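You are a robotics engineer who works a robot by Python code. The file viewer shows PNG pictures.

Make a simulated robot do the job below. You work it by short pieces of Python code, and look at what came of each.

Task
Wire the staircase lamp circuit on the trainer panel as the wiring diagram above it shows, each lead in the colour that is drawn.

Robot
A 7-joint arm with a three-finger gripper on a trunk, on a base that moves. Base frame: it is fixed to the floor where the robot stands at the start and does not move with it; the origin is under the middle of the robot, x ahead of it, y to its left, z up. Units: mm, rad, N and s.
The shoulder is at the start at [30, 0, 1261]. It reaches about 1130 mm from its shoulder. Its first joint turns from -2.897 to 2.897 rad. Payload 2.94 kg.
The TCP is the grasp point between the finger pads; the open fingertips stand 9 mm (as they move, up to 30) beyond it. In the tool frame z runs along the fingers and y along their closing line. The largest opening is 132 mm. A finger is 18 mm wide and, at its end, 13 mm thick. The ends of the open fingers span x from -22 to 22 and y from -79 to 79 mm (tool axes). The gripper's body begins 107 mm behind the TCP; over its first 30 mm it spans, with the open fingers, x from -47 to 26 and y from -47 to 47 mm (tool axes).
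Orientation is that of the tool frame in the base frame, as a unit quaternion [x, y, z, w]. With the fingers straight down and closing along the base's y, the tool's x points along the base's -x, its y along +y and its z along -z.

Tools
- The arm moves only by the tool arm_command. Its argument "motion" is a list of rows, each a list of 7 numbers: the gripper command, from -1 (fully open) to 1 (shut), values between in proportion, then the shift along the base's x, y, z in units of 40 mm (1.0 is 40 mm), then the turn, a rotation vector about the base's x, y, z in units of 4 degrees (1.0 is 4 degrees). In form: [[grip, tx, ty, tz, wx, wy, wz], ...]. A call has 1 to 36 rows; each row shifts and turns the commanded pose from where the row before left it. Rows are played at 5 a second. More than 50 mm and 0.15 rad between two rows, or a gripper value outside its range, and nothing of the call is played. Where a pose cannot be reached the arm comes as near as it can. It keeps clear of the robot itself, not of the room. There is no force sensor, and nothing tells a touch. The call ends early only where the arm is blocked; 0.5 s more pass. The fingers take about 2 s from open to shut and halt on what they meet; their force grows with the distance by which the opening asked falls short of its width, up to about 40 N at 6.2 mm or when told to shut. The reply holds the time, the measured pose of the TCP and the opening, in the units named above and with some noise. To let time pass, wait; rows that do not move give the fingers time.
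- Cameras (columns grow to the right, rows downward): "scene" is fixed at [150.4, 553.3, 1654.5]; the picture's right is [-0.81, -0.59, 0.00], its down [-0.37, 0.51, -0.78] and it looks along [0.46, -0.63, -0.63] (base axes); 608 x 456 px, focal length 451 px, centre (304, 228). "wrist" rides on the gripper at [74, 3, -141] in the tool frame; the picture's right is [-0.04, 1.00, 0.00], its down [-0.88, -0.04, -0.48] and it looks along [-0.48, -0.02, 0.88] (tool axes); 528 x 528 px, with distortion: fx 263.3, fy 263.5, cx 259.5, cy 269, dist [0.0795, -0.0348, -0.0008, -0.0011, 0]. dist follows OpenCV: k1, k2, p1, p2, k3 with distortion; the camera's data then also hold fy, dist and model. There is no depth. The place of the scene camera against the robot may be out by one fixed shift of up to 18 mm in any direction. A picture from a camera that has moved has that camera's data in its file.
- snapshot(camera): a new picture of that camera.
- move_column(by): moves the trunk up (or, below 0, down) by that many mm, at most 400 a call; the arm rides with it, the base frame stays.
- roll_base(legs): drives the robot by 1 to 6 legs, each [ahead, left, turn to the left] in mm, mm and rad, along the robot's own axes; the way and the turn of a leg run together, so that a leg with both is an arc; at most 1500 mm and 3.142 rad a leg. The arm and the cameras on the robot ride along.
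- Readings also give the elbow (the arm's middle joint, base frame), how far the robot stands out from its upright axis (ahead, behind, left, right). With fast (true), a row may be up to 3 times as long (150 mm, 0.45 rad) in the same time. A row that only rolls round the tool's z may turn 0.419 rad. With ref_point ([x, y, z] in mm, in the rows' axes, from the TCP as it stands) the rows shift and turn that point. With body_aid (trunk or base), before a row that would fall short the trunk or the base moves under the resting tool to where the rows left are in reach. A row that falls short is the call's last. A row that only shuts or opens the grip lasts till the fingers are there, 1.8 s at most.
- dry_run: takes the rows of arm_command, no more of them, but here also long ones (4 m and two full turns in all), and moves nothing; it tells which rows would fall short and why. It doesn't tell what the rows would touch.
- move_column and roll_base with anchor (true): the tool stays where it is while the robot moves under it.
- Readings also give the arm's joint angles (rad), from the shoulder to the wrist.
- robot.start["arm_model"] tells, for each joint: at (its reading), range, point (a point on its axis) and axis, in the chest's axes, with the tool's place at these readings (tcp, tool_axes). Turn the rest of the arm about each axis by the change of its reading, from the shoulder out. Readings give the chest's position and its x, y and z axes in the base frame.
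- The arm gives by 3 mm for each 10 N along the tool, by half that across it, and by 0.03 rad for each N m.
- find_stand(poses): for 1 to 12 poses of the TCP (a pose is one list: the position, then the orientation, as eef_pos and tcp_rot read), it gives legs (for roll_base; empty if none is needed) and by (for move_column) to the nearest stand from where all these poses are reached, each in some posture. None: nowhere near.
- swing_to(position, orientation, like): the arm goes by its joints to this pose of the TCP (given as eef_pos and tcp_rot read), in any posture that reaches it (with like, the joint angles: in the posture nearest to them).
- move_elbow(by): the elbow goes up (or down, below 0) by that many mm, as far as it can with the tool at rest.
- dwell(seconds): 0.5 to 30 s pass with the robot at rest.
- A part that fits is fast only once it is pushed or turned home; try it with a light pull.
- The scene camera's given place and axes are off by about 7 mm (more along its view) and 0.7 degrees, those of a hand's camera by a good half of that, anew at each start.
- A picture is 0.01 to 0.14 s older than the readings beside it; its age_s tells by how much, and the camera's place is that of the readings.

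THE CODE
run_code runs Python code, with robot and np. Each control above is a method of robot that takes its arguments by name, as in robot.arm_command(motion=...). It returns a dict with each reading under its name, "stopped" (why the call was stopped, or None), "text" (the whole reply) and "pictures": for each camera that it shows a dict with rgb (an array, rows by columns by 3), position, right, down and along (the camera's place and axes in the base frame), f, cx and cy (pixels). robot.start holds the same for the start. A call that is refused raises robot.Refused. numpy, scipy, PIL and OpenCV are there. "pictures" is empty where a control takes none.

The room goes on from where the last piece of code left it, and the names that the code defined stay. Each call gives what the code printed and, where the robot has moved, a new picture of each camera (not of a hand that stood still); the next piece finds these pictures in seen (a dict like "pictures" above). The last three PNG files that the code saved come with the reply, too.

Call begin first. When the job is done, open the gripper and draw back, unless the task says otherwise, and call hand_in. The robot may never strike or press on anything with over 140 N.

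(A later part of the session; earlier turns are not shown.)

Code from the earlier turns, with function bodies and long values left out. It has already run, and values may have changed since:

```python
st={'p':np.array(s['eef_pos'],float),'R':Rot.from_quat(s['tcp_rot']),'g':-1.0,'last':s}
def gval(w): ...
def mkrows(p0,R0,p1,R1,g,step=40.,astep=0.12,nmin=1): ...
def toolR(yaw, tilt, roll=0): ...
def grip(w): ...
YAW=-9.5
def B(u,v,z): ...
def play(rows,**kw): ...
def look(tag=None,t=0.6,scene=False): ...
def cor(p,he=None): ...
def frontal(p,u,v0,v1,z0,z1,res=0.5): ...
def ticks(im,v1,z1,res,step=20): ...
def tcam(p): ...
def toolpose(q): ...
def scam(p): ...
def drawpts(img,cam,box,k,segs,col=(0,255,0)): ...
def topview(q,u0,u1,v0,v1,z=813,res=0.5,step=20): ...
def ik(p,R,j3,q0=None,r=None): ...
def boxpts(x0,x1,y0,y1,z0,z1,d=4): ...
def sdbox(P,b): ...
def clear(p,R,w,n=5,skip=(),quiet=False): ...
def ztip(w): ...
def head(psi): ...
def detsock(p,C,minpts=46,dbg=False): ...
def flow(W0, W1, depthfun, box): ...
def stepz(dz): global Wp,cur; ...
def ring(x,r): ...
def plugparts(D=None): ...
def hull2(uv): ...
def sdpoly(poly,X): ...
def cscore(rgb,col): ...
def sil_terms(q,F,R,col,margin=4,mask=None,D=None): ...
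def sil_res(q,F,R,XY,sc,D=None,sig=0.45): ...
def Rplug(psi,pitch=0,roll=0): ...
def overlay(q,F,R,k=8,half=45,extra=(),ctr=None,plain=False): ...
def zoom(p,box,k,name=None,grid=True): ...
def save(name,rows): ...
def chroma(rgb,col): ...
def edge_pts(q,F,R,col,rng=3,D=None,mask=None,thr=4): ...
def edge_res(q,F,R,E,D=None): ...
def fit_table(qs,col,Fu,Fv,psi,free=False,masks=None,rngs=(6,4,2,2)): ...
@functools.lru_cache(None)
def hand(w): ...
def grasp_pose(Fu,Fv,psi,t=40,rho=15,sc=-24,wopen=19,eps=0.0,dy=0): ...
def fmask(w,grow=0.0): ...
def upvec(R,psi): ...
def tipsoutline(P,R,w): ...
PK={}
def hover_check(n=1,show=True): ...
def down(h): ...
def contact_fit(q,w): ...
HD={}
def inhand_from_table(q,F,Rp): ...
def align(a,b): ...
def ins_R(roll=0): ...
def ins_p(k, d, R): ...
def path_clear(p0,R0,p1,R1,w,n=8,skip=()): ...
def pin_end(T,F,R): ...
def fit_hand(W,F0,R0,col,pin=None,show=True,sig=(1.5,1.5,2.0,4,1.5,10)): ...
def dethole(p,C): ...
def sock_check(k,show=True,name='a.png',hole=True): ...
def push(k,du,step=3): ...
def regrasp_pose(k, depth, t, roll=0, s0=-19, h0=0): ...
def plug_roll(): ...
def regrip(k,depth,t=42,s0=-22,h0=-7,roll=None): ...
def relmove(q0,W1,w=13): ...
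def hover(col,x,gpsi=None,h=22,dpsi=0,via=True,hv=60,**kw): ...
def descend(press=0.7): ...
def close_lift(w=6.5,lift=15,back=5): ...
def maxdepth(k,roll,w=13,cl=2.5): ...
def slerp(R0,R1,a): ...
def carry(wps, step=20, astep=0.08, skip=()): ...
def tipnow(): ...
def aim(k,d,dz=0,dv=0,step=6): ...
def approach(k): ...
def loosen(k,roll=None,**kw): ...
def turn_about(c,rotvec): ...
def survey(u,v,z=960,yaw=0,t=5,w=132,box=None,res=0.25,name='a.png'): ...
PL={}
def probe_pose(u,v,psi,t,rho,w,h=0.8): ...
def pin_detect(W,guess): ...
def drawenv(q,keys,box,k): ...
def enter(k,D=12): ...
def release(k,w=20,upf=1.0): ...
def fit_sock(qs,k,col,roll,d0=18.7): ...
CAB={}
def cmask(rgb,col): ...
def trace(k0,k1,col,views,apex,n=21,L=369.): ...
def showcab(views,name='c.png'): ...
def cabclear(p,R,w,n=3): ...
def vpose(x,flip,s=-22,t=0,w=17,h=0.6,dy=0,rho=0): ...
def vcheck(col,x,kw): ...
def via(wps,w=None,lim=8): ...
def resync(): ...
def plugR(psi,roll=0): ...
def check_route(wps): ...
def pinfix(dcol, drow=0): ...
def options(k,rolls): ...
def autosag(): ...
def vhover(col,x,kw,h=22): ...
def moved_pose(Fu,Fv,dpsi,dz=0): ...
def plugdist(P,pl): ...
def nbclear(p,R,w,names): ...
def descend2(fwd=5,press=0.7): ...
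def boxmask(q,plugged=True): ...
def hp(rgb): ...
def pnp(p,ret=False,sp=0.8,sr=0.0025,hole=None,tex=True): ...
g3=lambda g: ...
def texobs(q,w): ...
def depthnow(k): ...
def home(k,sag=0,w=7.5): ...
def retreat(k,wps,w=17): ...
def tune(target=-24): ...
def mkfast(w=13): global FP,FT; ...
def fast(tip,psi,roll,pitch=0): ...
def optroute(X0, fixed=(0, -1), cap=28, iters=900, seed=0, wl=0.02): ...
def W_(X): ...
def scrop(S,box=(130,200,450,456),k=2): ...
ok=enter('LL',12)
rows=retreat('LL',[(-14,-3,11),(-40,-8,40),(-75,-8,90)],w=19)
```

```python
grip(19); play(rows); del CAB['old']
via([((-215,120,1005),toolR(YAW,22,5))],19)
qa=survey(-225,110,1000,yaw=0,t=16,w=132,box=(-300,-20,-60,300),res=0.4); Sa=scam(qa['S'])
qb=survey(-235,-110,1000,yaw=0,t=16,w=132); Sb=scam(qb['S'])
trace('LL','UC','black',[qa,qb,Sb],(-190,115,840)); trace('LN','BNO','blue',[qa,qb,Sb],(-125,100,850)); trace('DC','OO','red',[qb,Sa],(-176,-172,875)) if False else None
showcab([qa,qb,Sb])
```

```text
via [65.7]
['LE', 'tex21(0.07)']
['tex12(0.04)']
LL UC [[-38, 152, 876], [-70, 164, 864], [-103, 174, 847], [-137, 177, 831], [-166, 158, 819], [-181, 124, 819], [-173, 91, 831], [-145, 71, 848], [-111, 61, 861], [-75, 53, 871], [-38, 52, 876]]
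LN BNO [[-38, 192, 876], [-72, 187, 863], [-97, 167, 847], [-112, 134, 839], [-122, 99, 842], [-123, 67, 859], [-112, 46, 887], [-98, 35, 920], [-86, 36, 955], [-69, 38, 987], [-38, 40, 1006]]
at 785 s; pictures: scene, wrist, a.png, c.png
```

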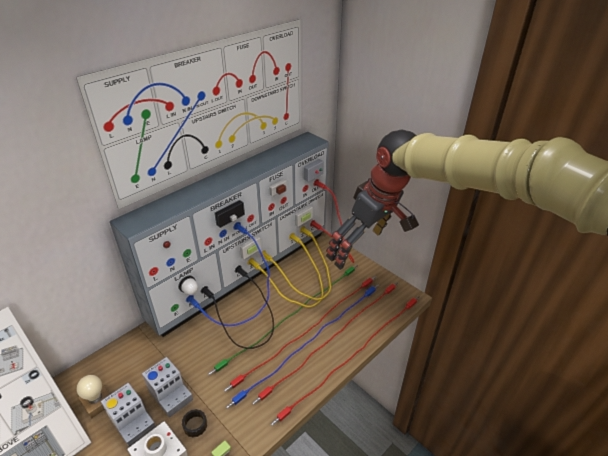

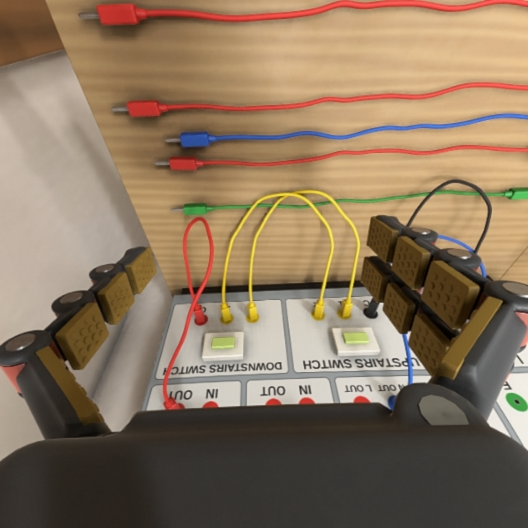

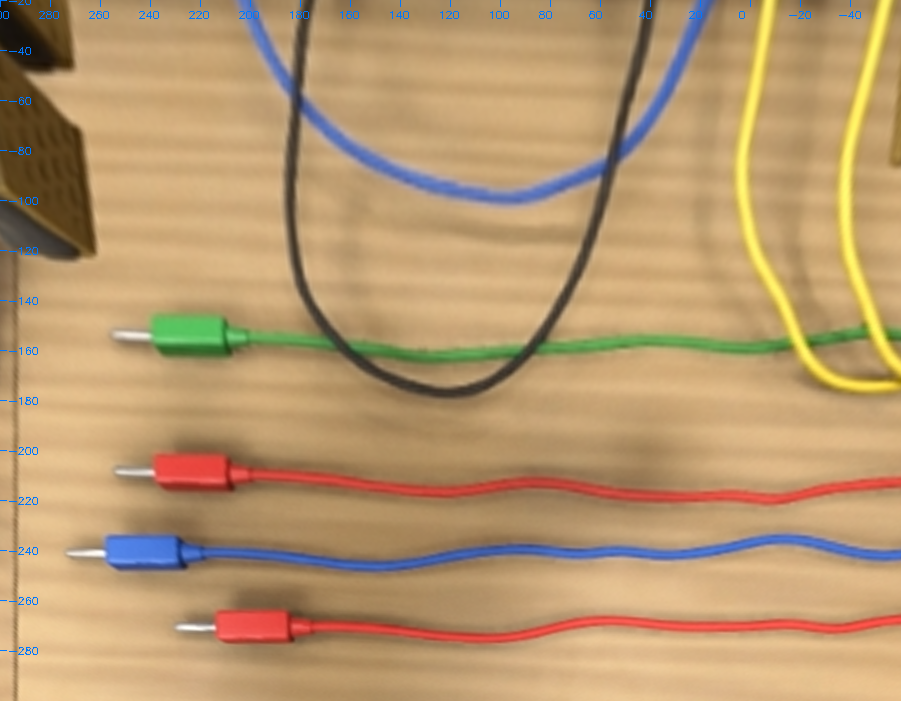

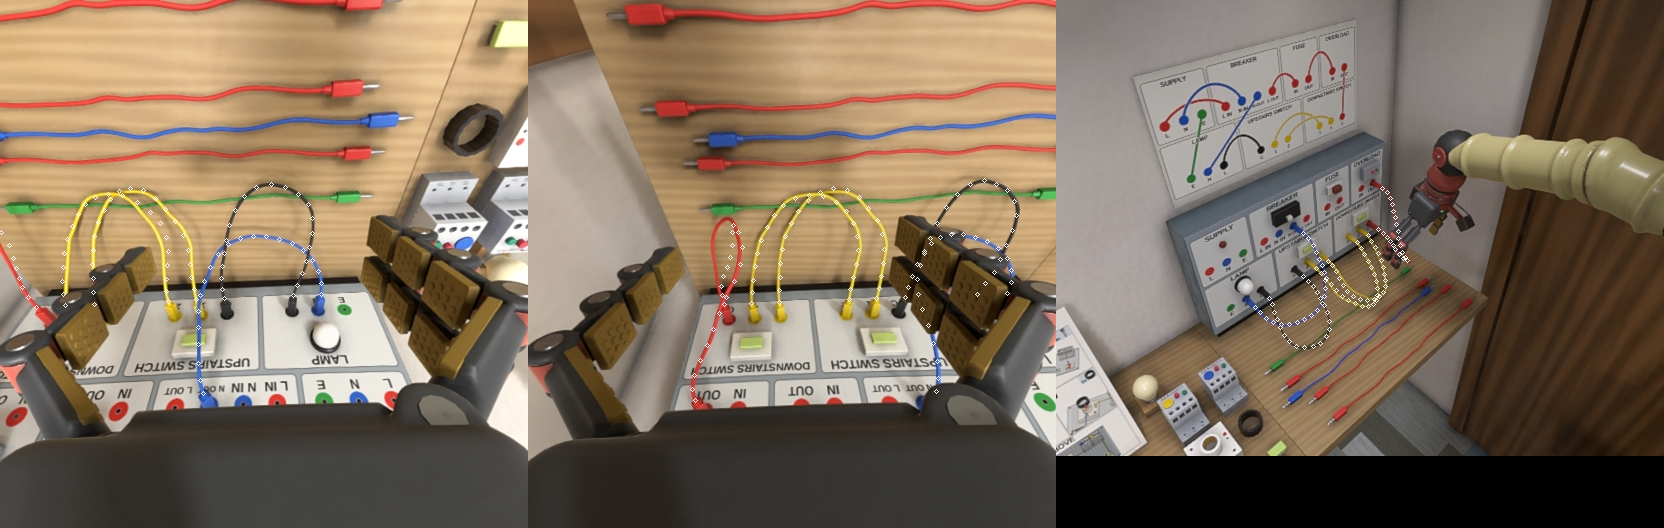

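```python
x,F,Rp,e=fit_table([qb],'green',*PL['g4R'],masks=[fmask(131)]); print(x,e); PL['g4R']=tuple(x)
for t in (38,42):
  for rho in (6,10,14):
    pg,Rg,dep=grasp_pose(*x,t=t,rho=rho,wopen=19); up=upvec(Rg,x[2]); d=head(x[2])
    print(t,rho,round(dep,1),nbclear(pg,Rg,19,['r6R'])[:1],cabclear(pg,Rg,19,3),'| h16',cabclear(pg+up*16,Rg,19,1),'| back',cabclear(pg+up*16-d*15,Rg,19,1))
```

```text
[-154.51  -211.487  -89.988] (42, 0.28)
38 6 4.3 [(28.8, 'T', 'r6R')] [(0, 'B', 'DC-OO'), (12, 'T', 'DC-OO'), (13, 'A', 'U2-D2')] | h16 [(1, 'B', 'DC-OO')] | back [(1, 'B', 'DC-OO')]
38 10 5.4 [(26.3, 'T', 'r6R')] [(1, 'B', 'DC-OO'), (13, 'T', 'DC-OO'), (14, 'A', 'U2-D2')] | h16 [(1, 'B', 'DC-OO')] | back [(1, 'B', 'DC-OO')]
38 14 6.4 [(23.9, 'T', 'r6R')] [(1, 'B', 'DC-OO'), (15, 'T', 'DC-OO'), (16, 'A', 'U2-D2')] | h16 [(1, 'B', 'DC-OO')] | back [(1, 'B', 'DC-OO')]
42 6 3.7 [(29.2, 'T', 'r6R')] [(2, 'B', 'DC-OO'), (12, 'A', 'U2-D2'), (15, 'T', 'DC-OO')] | h16 [(1, 'B', 'DC-OO')] | back [(2, 'B', 'DC-OO')]
42 10 4.8 [(26.7, 'T', 'r6R')] [(1, 'B', 'DC-OO'), (13, 'A', 'U2-D2'), (17, 'T', 'DC-OO')] | h16 [(1, 'B', 'DC-OO')] | back [(2, 'B', 'DC-OO')]
42 14 5.7 [(24.3, 'T', 'r6R')] [(1, 'B', 'DC-OO'), (14, 'A', 'U2-D2'), (19, 'T', 'DC-OO')] | h16 [(0, 'B', 'DC-OO')] | back [(2, 'B', 'DC-OO')]
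at 785 s; pictures: none, as the robot has not moved
```

```python
pg,Rg,dep=grasp_pose(*x,t=40,rho=12,wopen=18); d=head(x[2]); up=upvec(Rg,x[2])
P=CAB['DC-OO']; Pd=np.vstack([P[:-1]+(P[1:]-P[:-1])*a for a in np.linspace(0,1,4)]); Pt=Rg.inv().apply(Pd-pg)
m=(np.abs(Pt[:,0])<45)&(np.abs(Pt[:,1])<50); print(Pt[m][np.argsort(Pt[m][:,1])].round().tolist())
for h,b,l in [(16,15,0),(16,25,0),(30,35,0),(30,35,-10),(50,55,0),(50,55,-15),(80,80,-20),(110,90,-40)]:
    p=pg+up*h-d*b+head(x[2]+90)*l; print(h,b,l,cabclear(p,Rg,18,2))
```

```text
[[-25.0, -6.0, -38.0], [-25.0, -6.0, -38.0], [-26.0, -6.0, -43.0], [-27.0, -5.0, -49.0], [-28.0, -4.0, -54.0], [-28.0, -4.0, -54.0], [-24.0, -2.0, -34.0], [-30.0, -0.0, -58.0], [-23.0, 3.0, -31.0], [-32.0, 4.0, -62.0], [-22.0, 7.0, -27.0], [-22.0, 7.0, -27.0], [-34.0, 7.0, -66.0], [-34.0, 7.0, -66.0], [-36.0, 12.0, -69.0], [-22.0, 13.0, -26.0], [-39.0, 17.0, -71.0], [-22.0, 19.0, -25.0], [-42.0, 21.0, -74.0], [-42.0, 21.0, -74.0], [-22.0, 25.0, -23.0], [-22.0, 25.0, -23.0], [-24.0, 31.0, -22.0], [-25.0, 36.0, -20.0], [-26.0, 42.0, -18.0], [-26.0, 42.0, -18.0], [-27.0, 48.0, -16.0]]
16 15 0 [(1, 'B', 'DC-OO'), (6, 'Btip', 'DC-OO')]
16 25 0 [(8, 'B', 'DC-OO'), (9, 'Btip', 'DC-OO')]
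30 35 0 [(7, 'Btip', 'DC-OO'), (16, 'B', 'DC-OO')]
30 35 -10 [(6, 'Btip', 'DC-OO'), (11, 'B', 'DC-OO')]
50 55 0 [(20, 'Btip', 'DC-OO'), (22, 'B', 'DC-OO')]
50 55 -15 [(13, 'Btip', 'DC-OO'), (19, 'B', 'DC-OO')]
80 80 -20 [(29, 'Btip', 'DC-OO'), (48, 'B', 'DC-OO')]
110 90 -40 [(60, 'Btip', 'DC-OO'), (67, 'Atip', 'DC-OO')]
at 785 s; pictures: none, as the robot has not moved
```

```python
def hover_at(col,x,offs,**kw):
    # offs: list of (up, back, left) waypoints from the grasp pose
    PK.clear(); PK.update(col=col,x=tuple(x),gpsi=None,kw=kw,dpsi=0); w=kw.get('wopen',19)
    pg,Rg,dep=grasp_pose(*x,**kw); d=head(x[2]); up=upvec(Rg,x[2]); p0,R0=st['p'],st['R']; rows=[]
    for i,(h,b,l) in enumerate(offs):
        p=pg+up*h-d*b+head(x[2]+90)*l; c=min(path_clear(p0,R0,p,Rg,w,5)); cc=min(cabclear(p0+(p-p0)*a,slerp(R0,Rg,a),w,1)[0] for a in (0.25,0.5,0.75,1)); print((h,b,l),c,cc); assert c>3
        rows+=mkrows(p0,R0,p,Rg,gval(w),35 if i==0 else 15,0.12); p0,R0=p,Rg
    r=play(rows); print(r['joint angles']); hover_check()
grip(18)
hover_at('green',x,[(120,95,-45),(50,55,0),(16,25,0)],t=40,rho=12,sc=-24,wopen=18)
```

```text
(120, 95, -45) 117.4 (73, 'Btip', 'DC-OO')
(50, 55, 0) 48.9 (16, 'Btip', 'DC-OO')
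(16, 25, 0) 15.7 (8, 'B', 'DC-OO')
[0.164, 0.461, 0.365, 1.393, -0.904, 0.944, 2.211]
sockets ['tex6(0.08)'] fit [-153.366 -213.111  -89.185] (49, 0.26) to go (fwd,left,up) [ 23.392  -3.139 -17.864] rot [-0.527  0.173  0.752] off [ 3.023 -3.323  2.476] depth 5.6
at 793 s; pictures: scene, wrist, a.png
```

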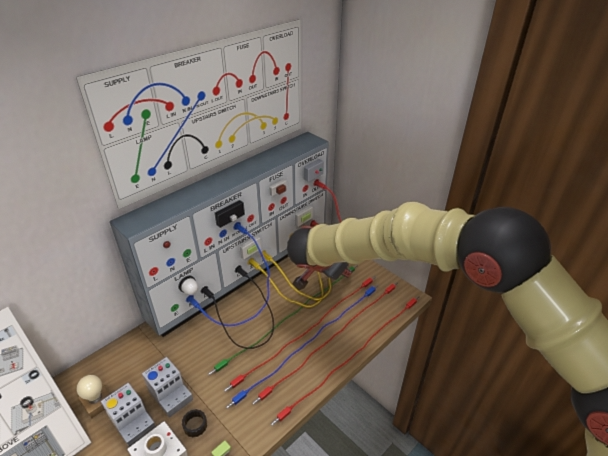

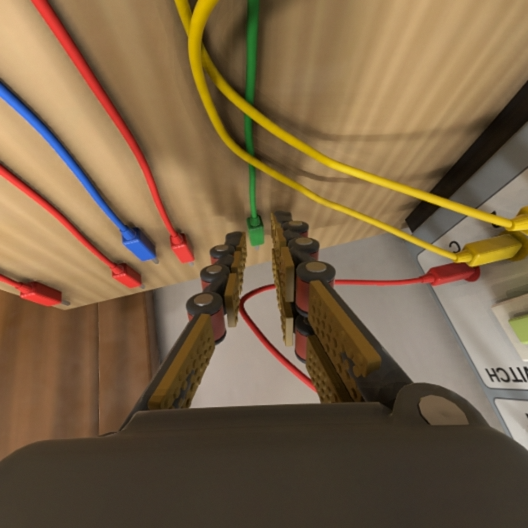

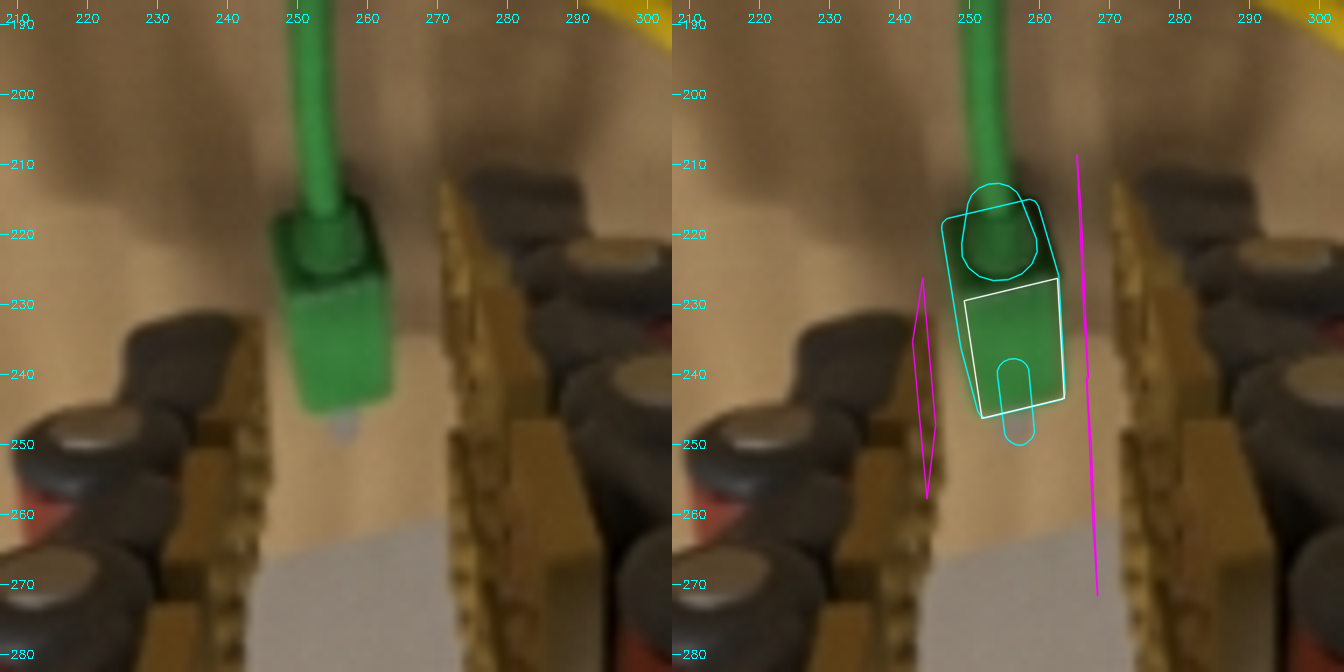

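```python
descend2(fwd=-7)
```

```text
sockets [] fit [-152.677 -211.107  -88.721] (50, 0.4) to go (fwd,left,up) [ 5.779  0.039 -7.453] rot [0.26  0.048 0.673] off [ 3.692 -2.6    0.955] depth 5.6
sockets [] fit [-153.57  -212.298  -88.906] (52, 0.43) to go (fwd,left,up) [ 0.304 -0.466  0.297] rot [ 0.302 -0.04   0.472] off [ 3.1   -2.845  2.196] depth 5.6
low was -0.2 fit [-153.547 -212.574  -88.956] (51, 0.42) sc -24.4 thumb corner above axis 0.7
w 17.5
at 797 s; pictures: scene, wrist, a.png
```

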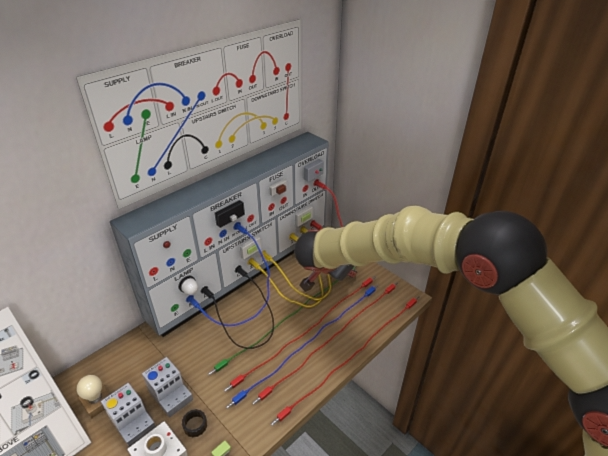

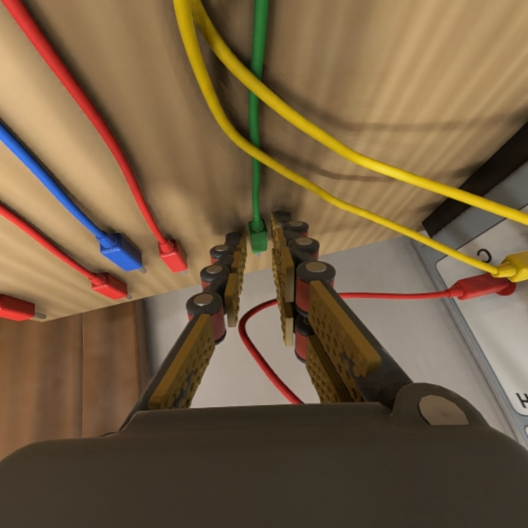

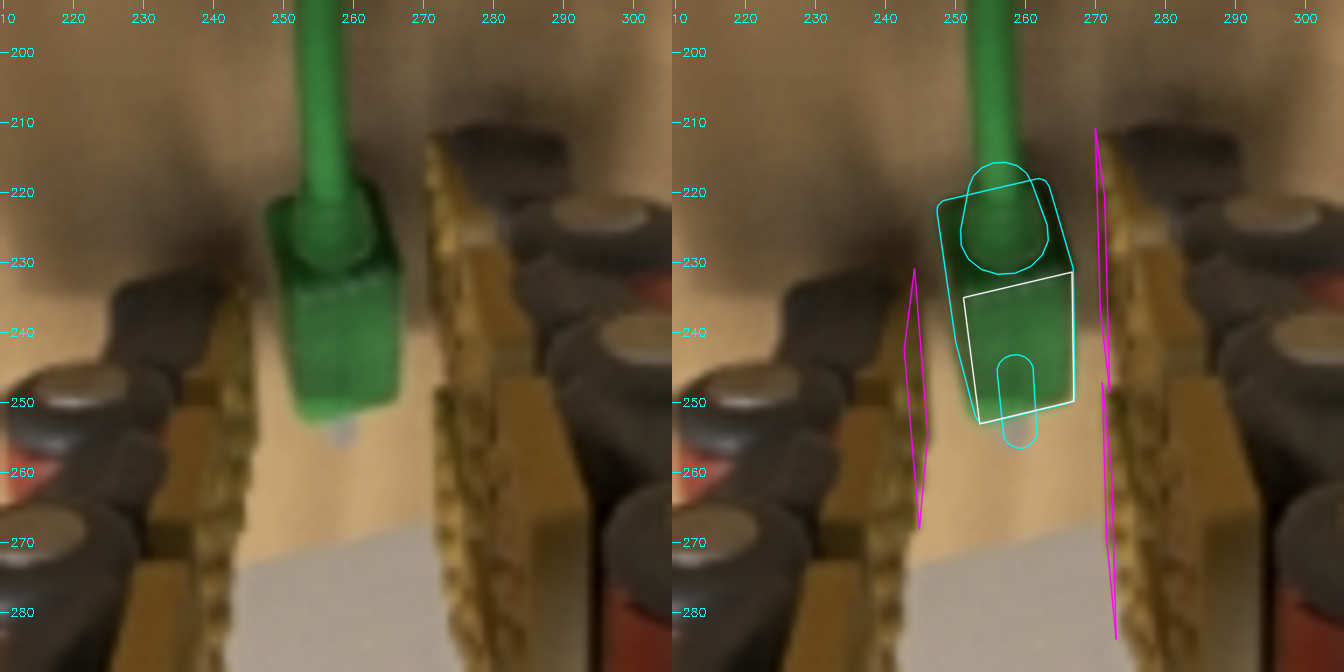

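```python
close_lift(lift=6,back=14)
print(tipnow()); options('SE',[-20,-10,0,10,20,30])
```

```text
w 12.8 12.8
pin seen at [257.538 256.555] 0.24
in hand: change [-0.004 -0.626 -0.085 -1.342  0.299  3.826] 55 0.4 tip [-23.439  -1.435  54.781] end px [257.651 256.544] tilt 40.4 yaw -1.4
[-171.506 -228.57   810.633]
-20 16.9 [(116, 'Atip', 'LN-BNO'), (118, 'Ttip', 'LN-BNO')] [(124, 'Ttip', 'LN-BNO')]
-10 16.9 [(116, 'T', 'LN-BNO'), (117, 'Ttip', 'LN-BNO')] [(122, 'Ttip', 'LN-BNO')]
0 16.9 [(112, 'T', 'LN-BNO'), (116, 'Ttip', 'LN-BNO')] [(121, 'Ttip', 'LN-BNO')]
10 16.9 [(107, 'T', 'LN-BNO'), (114, 'Ttip', 'LN-BNO')] [(118, 'T', 'LN-BNO')]
20 16.9 [(101, 'T', 'LN-BNO'), (109, 'Ttip', 'LN-BNO')] [(112, 'T', 'LN-BNO')]
30 16.9 [(92, 'T', 'LN-BNO'), (100, 'palm', 'LN-BNO')] [(107, 'T', 'LN-BNO')]
at 800 s; pictures: scene, wrist, b.png
```

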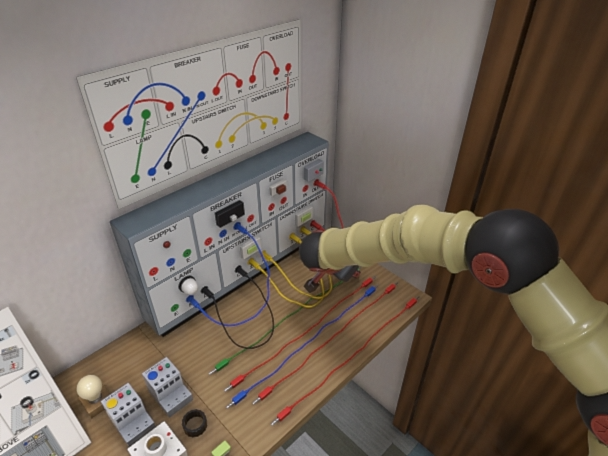

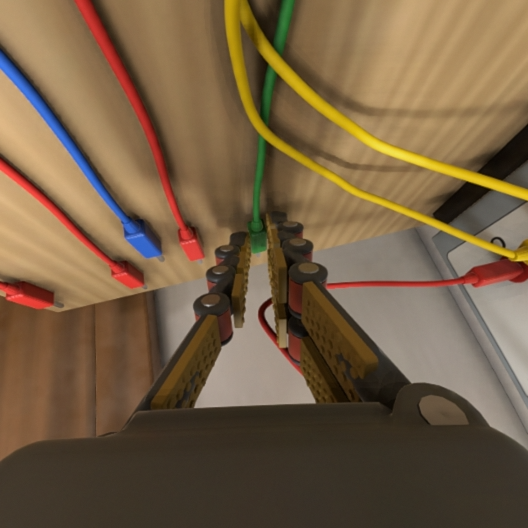

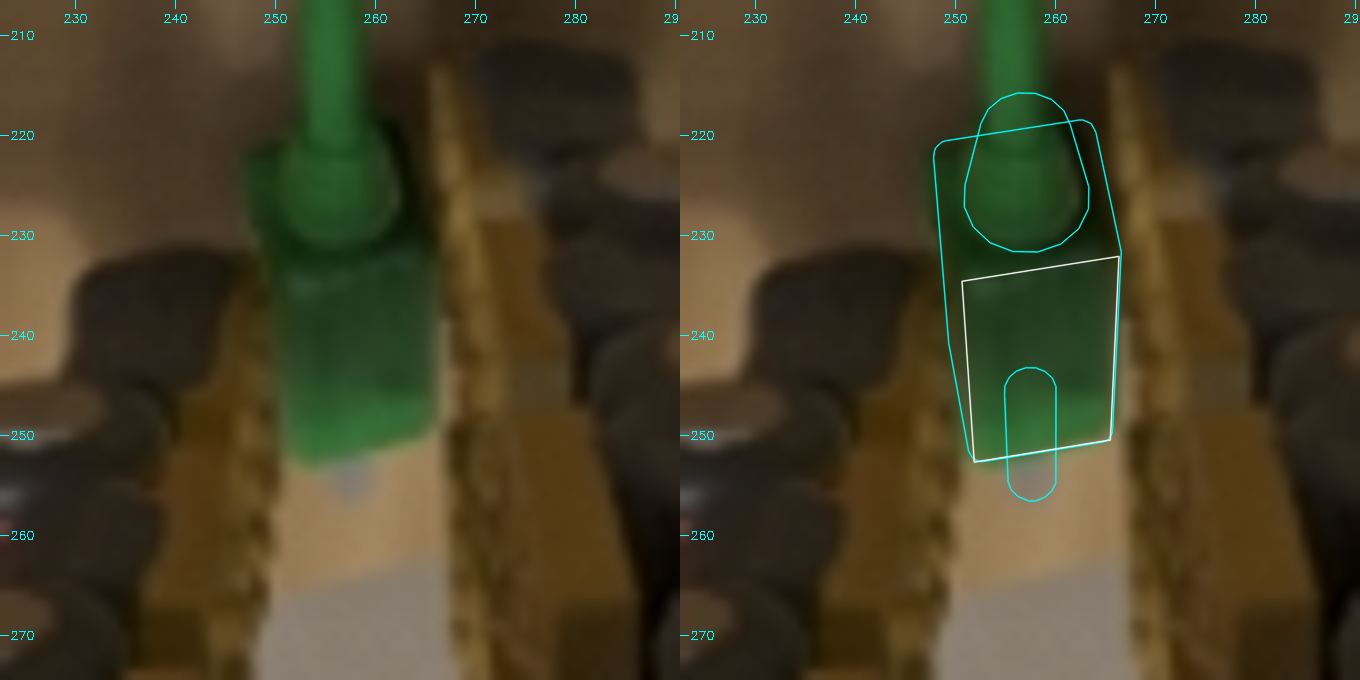

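```python
R_now=st['R']
carry([((-183,-227,824),R_now),((-225,-222,834),R_now),((-275,-205,850),R_now)],step=10,skip=('table',))
W1=look(scene=True); save('c.png',[[scrop(W1['S'],k=3)]])
```

```text
path [113.7, 117.4, 122.4]
[0.155, 0.15, 0.459, 1.689, -0.96, 0.908, 2.286] 12.8
at 804 s; pictures: scene, wrist, c.png
```

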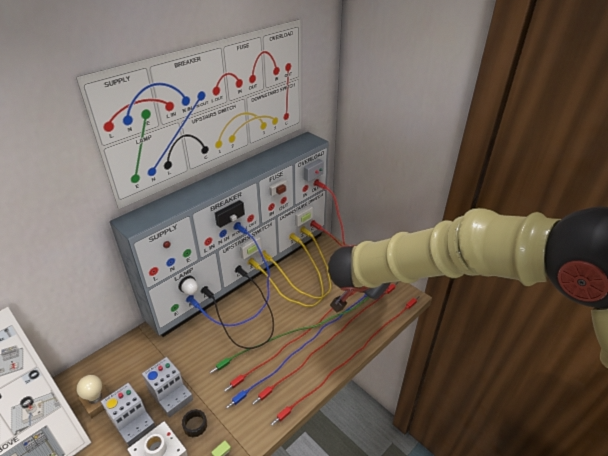

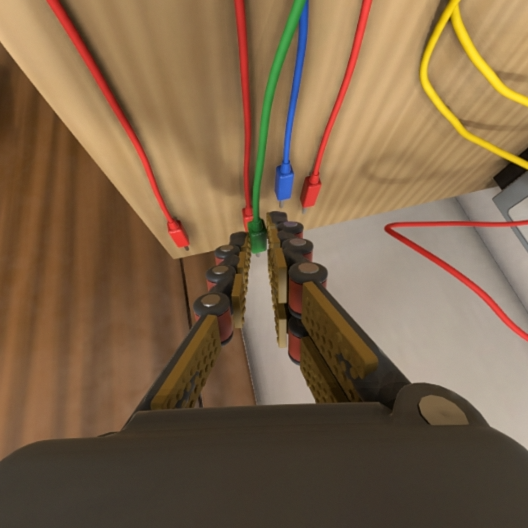

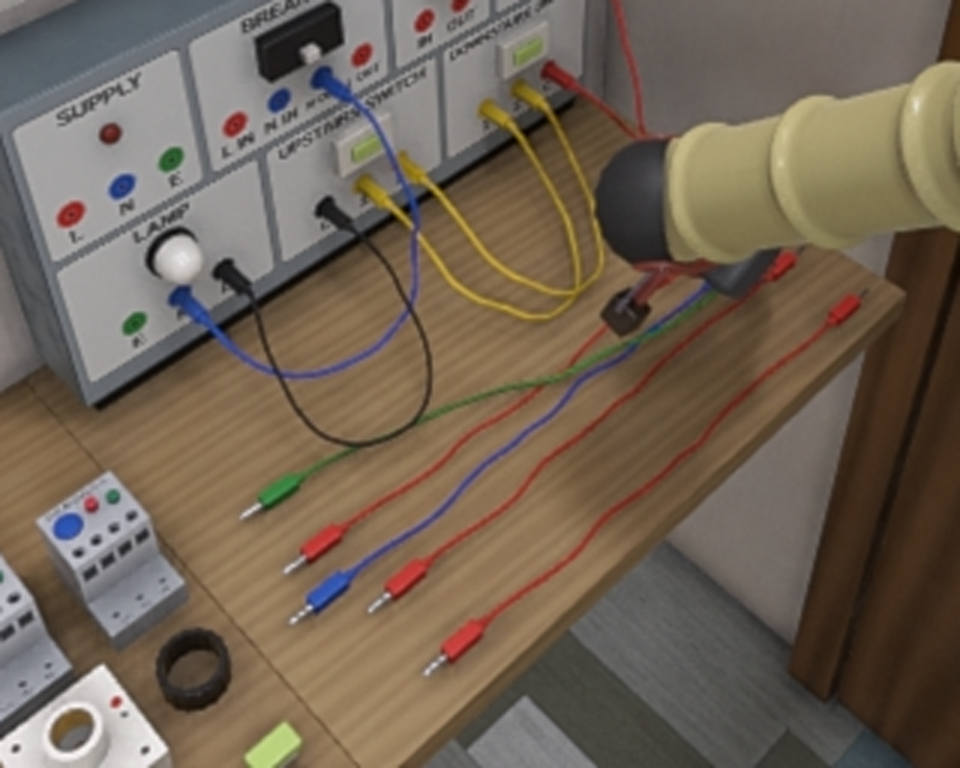

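```python
wps=[((-335,-160,880),plugR(-92,10)),((-355,-85,945),plugR(-80,5)),((-315,10,1015),plugR(-55,0)),((-235,100,1040),plugR(-30,0)),((-130,160,1025),plugR(-10,0)),((-70,174,1010),plugR(-2,0)),((-28,174.8,1005.8),ins_R(0))]
for tip,R in wps: print(round(np.linalg.norm(B(*tip)-R.apply(HD['ax'])*56-B(-152,198,807))),end=' ')
carry(wps[:2],step=15); S1=look(scene=True)['S']
carry(wps[2:3],step=15); S2=look(scene=True)['S']
save('c.png',[[scrop(S1),scrop(S2)]])
```

```text
360 341 319 277 222 206 211 path [42.9, 72.6]
[-0.094, -0.094, 0.386, 1.854, -0.808, 1.121, 2.082] 12.8
path [136.9]
[-0.241, -0.136, 0.304, 1.817, -0.773, 1.112, 1.689] 12.8
at 811 s; pictures: scene, wrist, c.png
```

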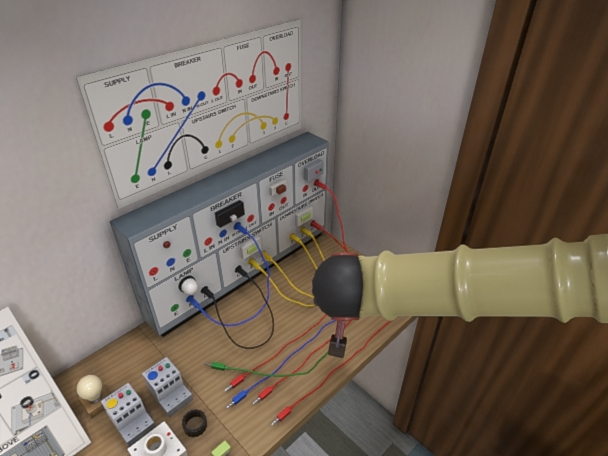

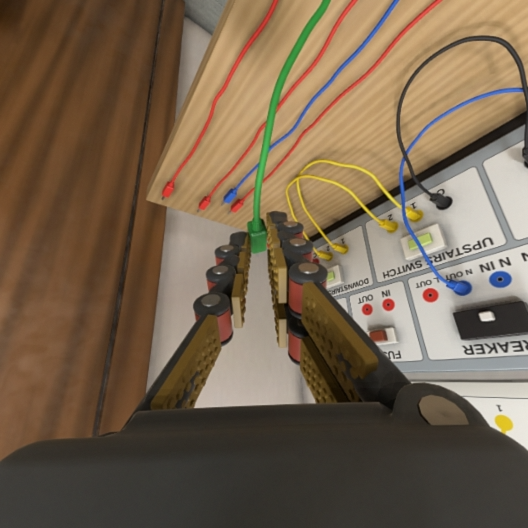

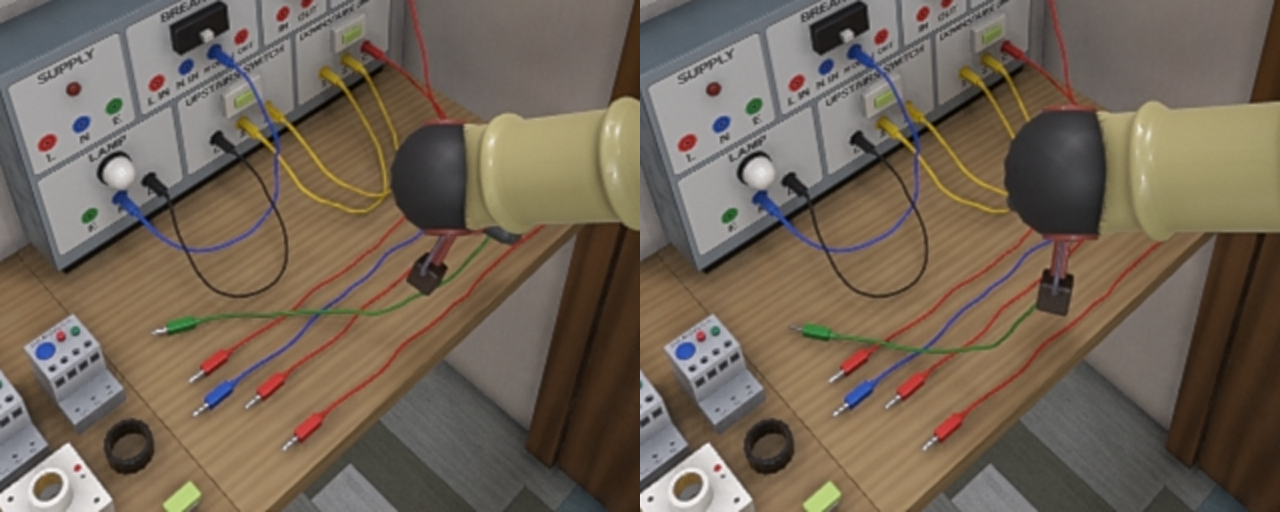

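```python
carry(wps[3:4],step=15); S1=look(scene=True)['S']
carry(wps[4:5],step=15); W2=look(scene=True); S2=W2['S']
save('c.png',[[scrop(S1),scrop(S2)]])
```

```text
path [206.3]
[-0.26, -0.087, 0.269, 1.74, -0.724, 0.892, 1.302] 12.8
path [136.0]
[-0.176, 0.08, 0.243, 1.602, -0.529, 0.642, 0.829] 12.8
at 816 s; pictures: scene, wrist, c.png
```

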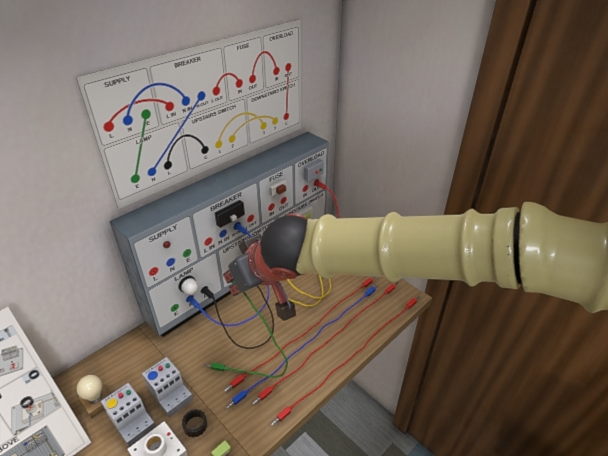

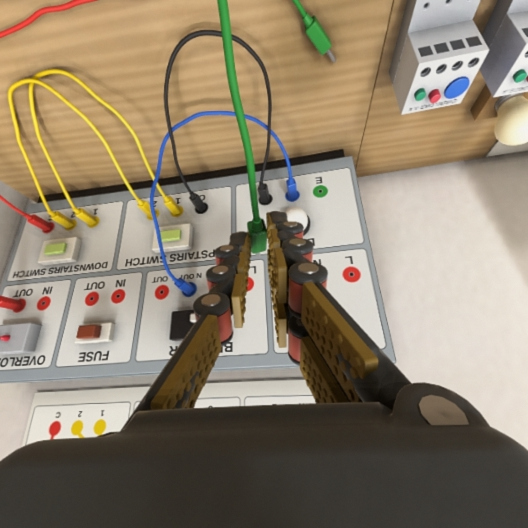

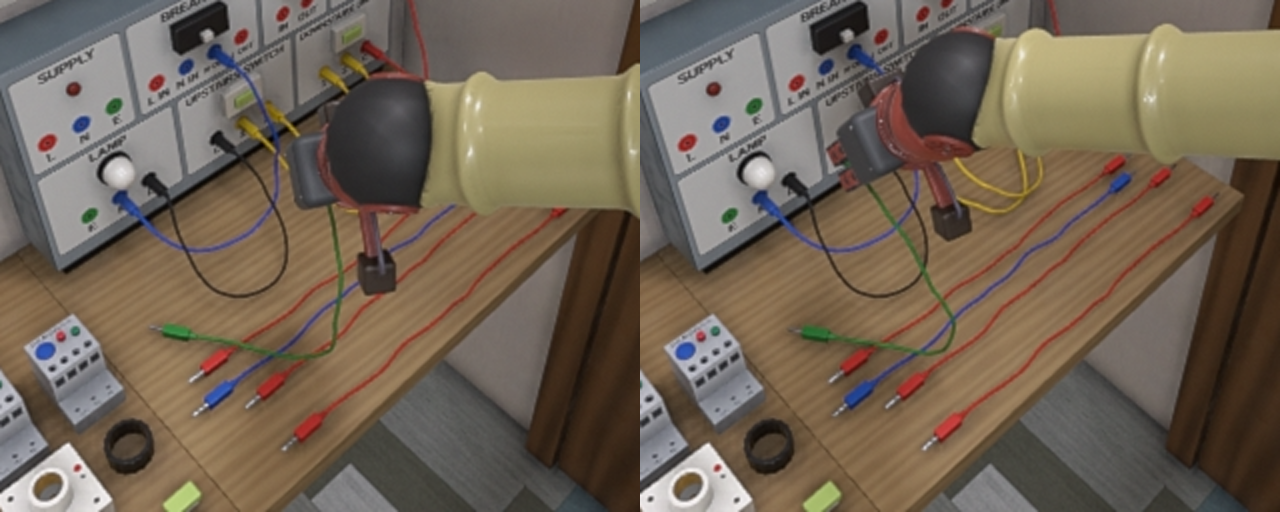

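```python
carry(wps[5:],step=12)
HD['k']='SE'; W=sock_check('SE',show=False); im0=HD['img']
approach('SE')
```

```text
path [79.9, 43.5]
[-0.084, 0.307, 0.192, 1.395, -0.272, 0.569, 0.403] 12.8
SL,BLI,BNI,BLO,LE,SE,tex46(0.07) | tip-socket [-27.82  -1.48   1.29] axis [-0.1 -0.2] tip off [ 0.2 -1.5  1.3] w 12.8
SL,BLI,BNI,BLO,LE,SE,tex51(0.07) | tip-socket [-12.86   0.26   0.29] axis [-0.1 -0.1] tip off [ 0.3 -1.2  1.6] w 12.8
SL,BLI,BNI,BLO,LE,SE,tex49(0.04) | tip-socket [-7.84  0.02 -0.28] axis [-0.1 -0.1] tip off [ 0.5 -1.2  1.3] w 12.8
SL,BLI,BNI,BLO,LE,tex49(0.08) | tip-socket [-3.08  0.3   0.18] axis [-0.  -0.1] tip off [ 0.4 -0.9  1.5] w 12.8
at 824 s; pictures: scene, wrist, a.png
```

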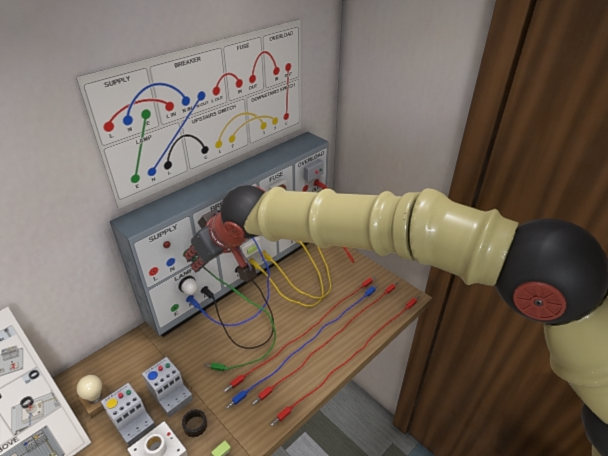

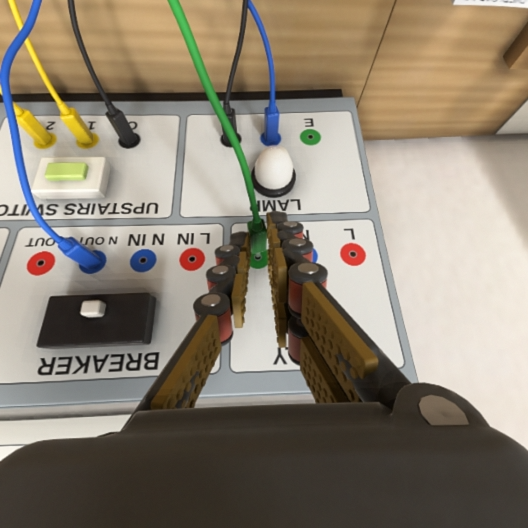

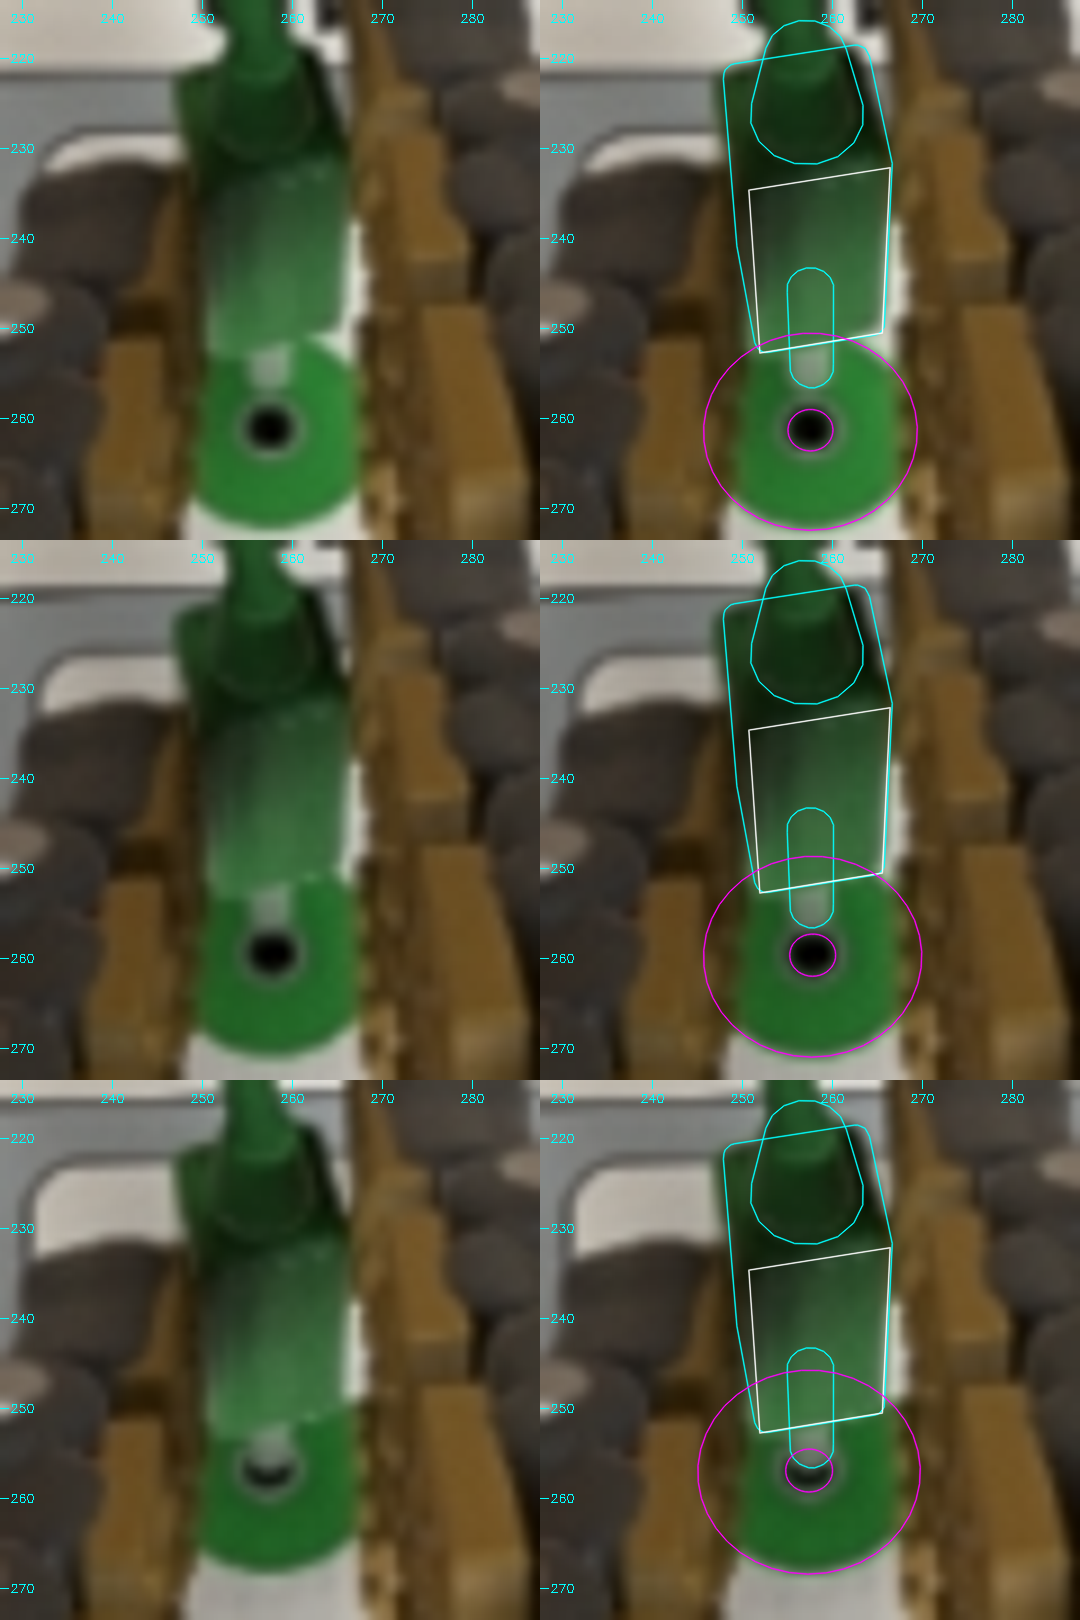

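```python
pinfix(-0.1,0.2); ok=enter('SE',12); print(ok,HD['e'],plug_roll())
if HD['e'][0]>10.3: loosen('SE',roll=-7)
```

```text
SL,BLI,BNI,BLO,LE,tex60(0.09) | tip-socket [ 1.2  -0.11 -0.51] axis [-0.1 -0.1] tip off [ 0.6 -1.   1. ] w 12.8
SL,BLI,BNI,BLO,LE,tex62(0.07) | tip-socket [4.28 0.2  0.06] axis [-0.  -0.2] tip off [ 0.2 -0.7  1.5] w 12.8
SL,BLI,BNI,BLO,LE,tex60(0.08) | tip-socket [ 6.57  0.16 -0.01] axis [-0.  -0.2] tip off [-1.  -0.8  1.5] w 12.8
SL,BLI,BNI,BLO,LE,tex63(0.09) | tip-socket [10.69  0.19 -0.45] axis [-0.  -0.2] tip off [-0.4 -0.7  1. ] w 12.8
SL,BLI,BNI,BLO,LE,tex64(0.07) | tip-socket [11.76  0.2  -0.45] axis [-0.  -0.4] tip off [-0.7 -0.7  1. ] w 12.8
True [11.764  0.195 -0.447] -8.219709266706586
SL,BLI,BNI,BLO,LE,tex62(0.09) | tip-socket [11.61  0.35 -0.34] axis [ 0.  -0.2] tip off [ 0.2 -0.6  1.1] w 18.5
roll -7 clear: [(5.7, 'Btip', 'panel'), (15.3, 'Ttip', 'panel'), (19.6, 'B', 'panel'), (19.9, 'B', 'led')]
SL,BLI,BNI,BLO,LE,tex55(0.08) | tip-socket [12.06 -0.83 -0.07] axis [-0.3  0. ] tip off [ 0.6 -1.4  1.1] w 18.5
at 834 s; pictures: scene, wrist, b.png, a.png
```

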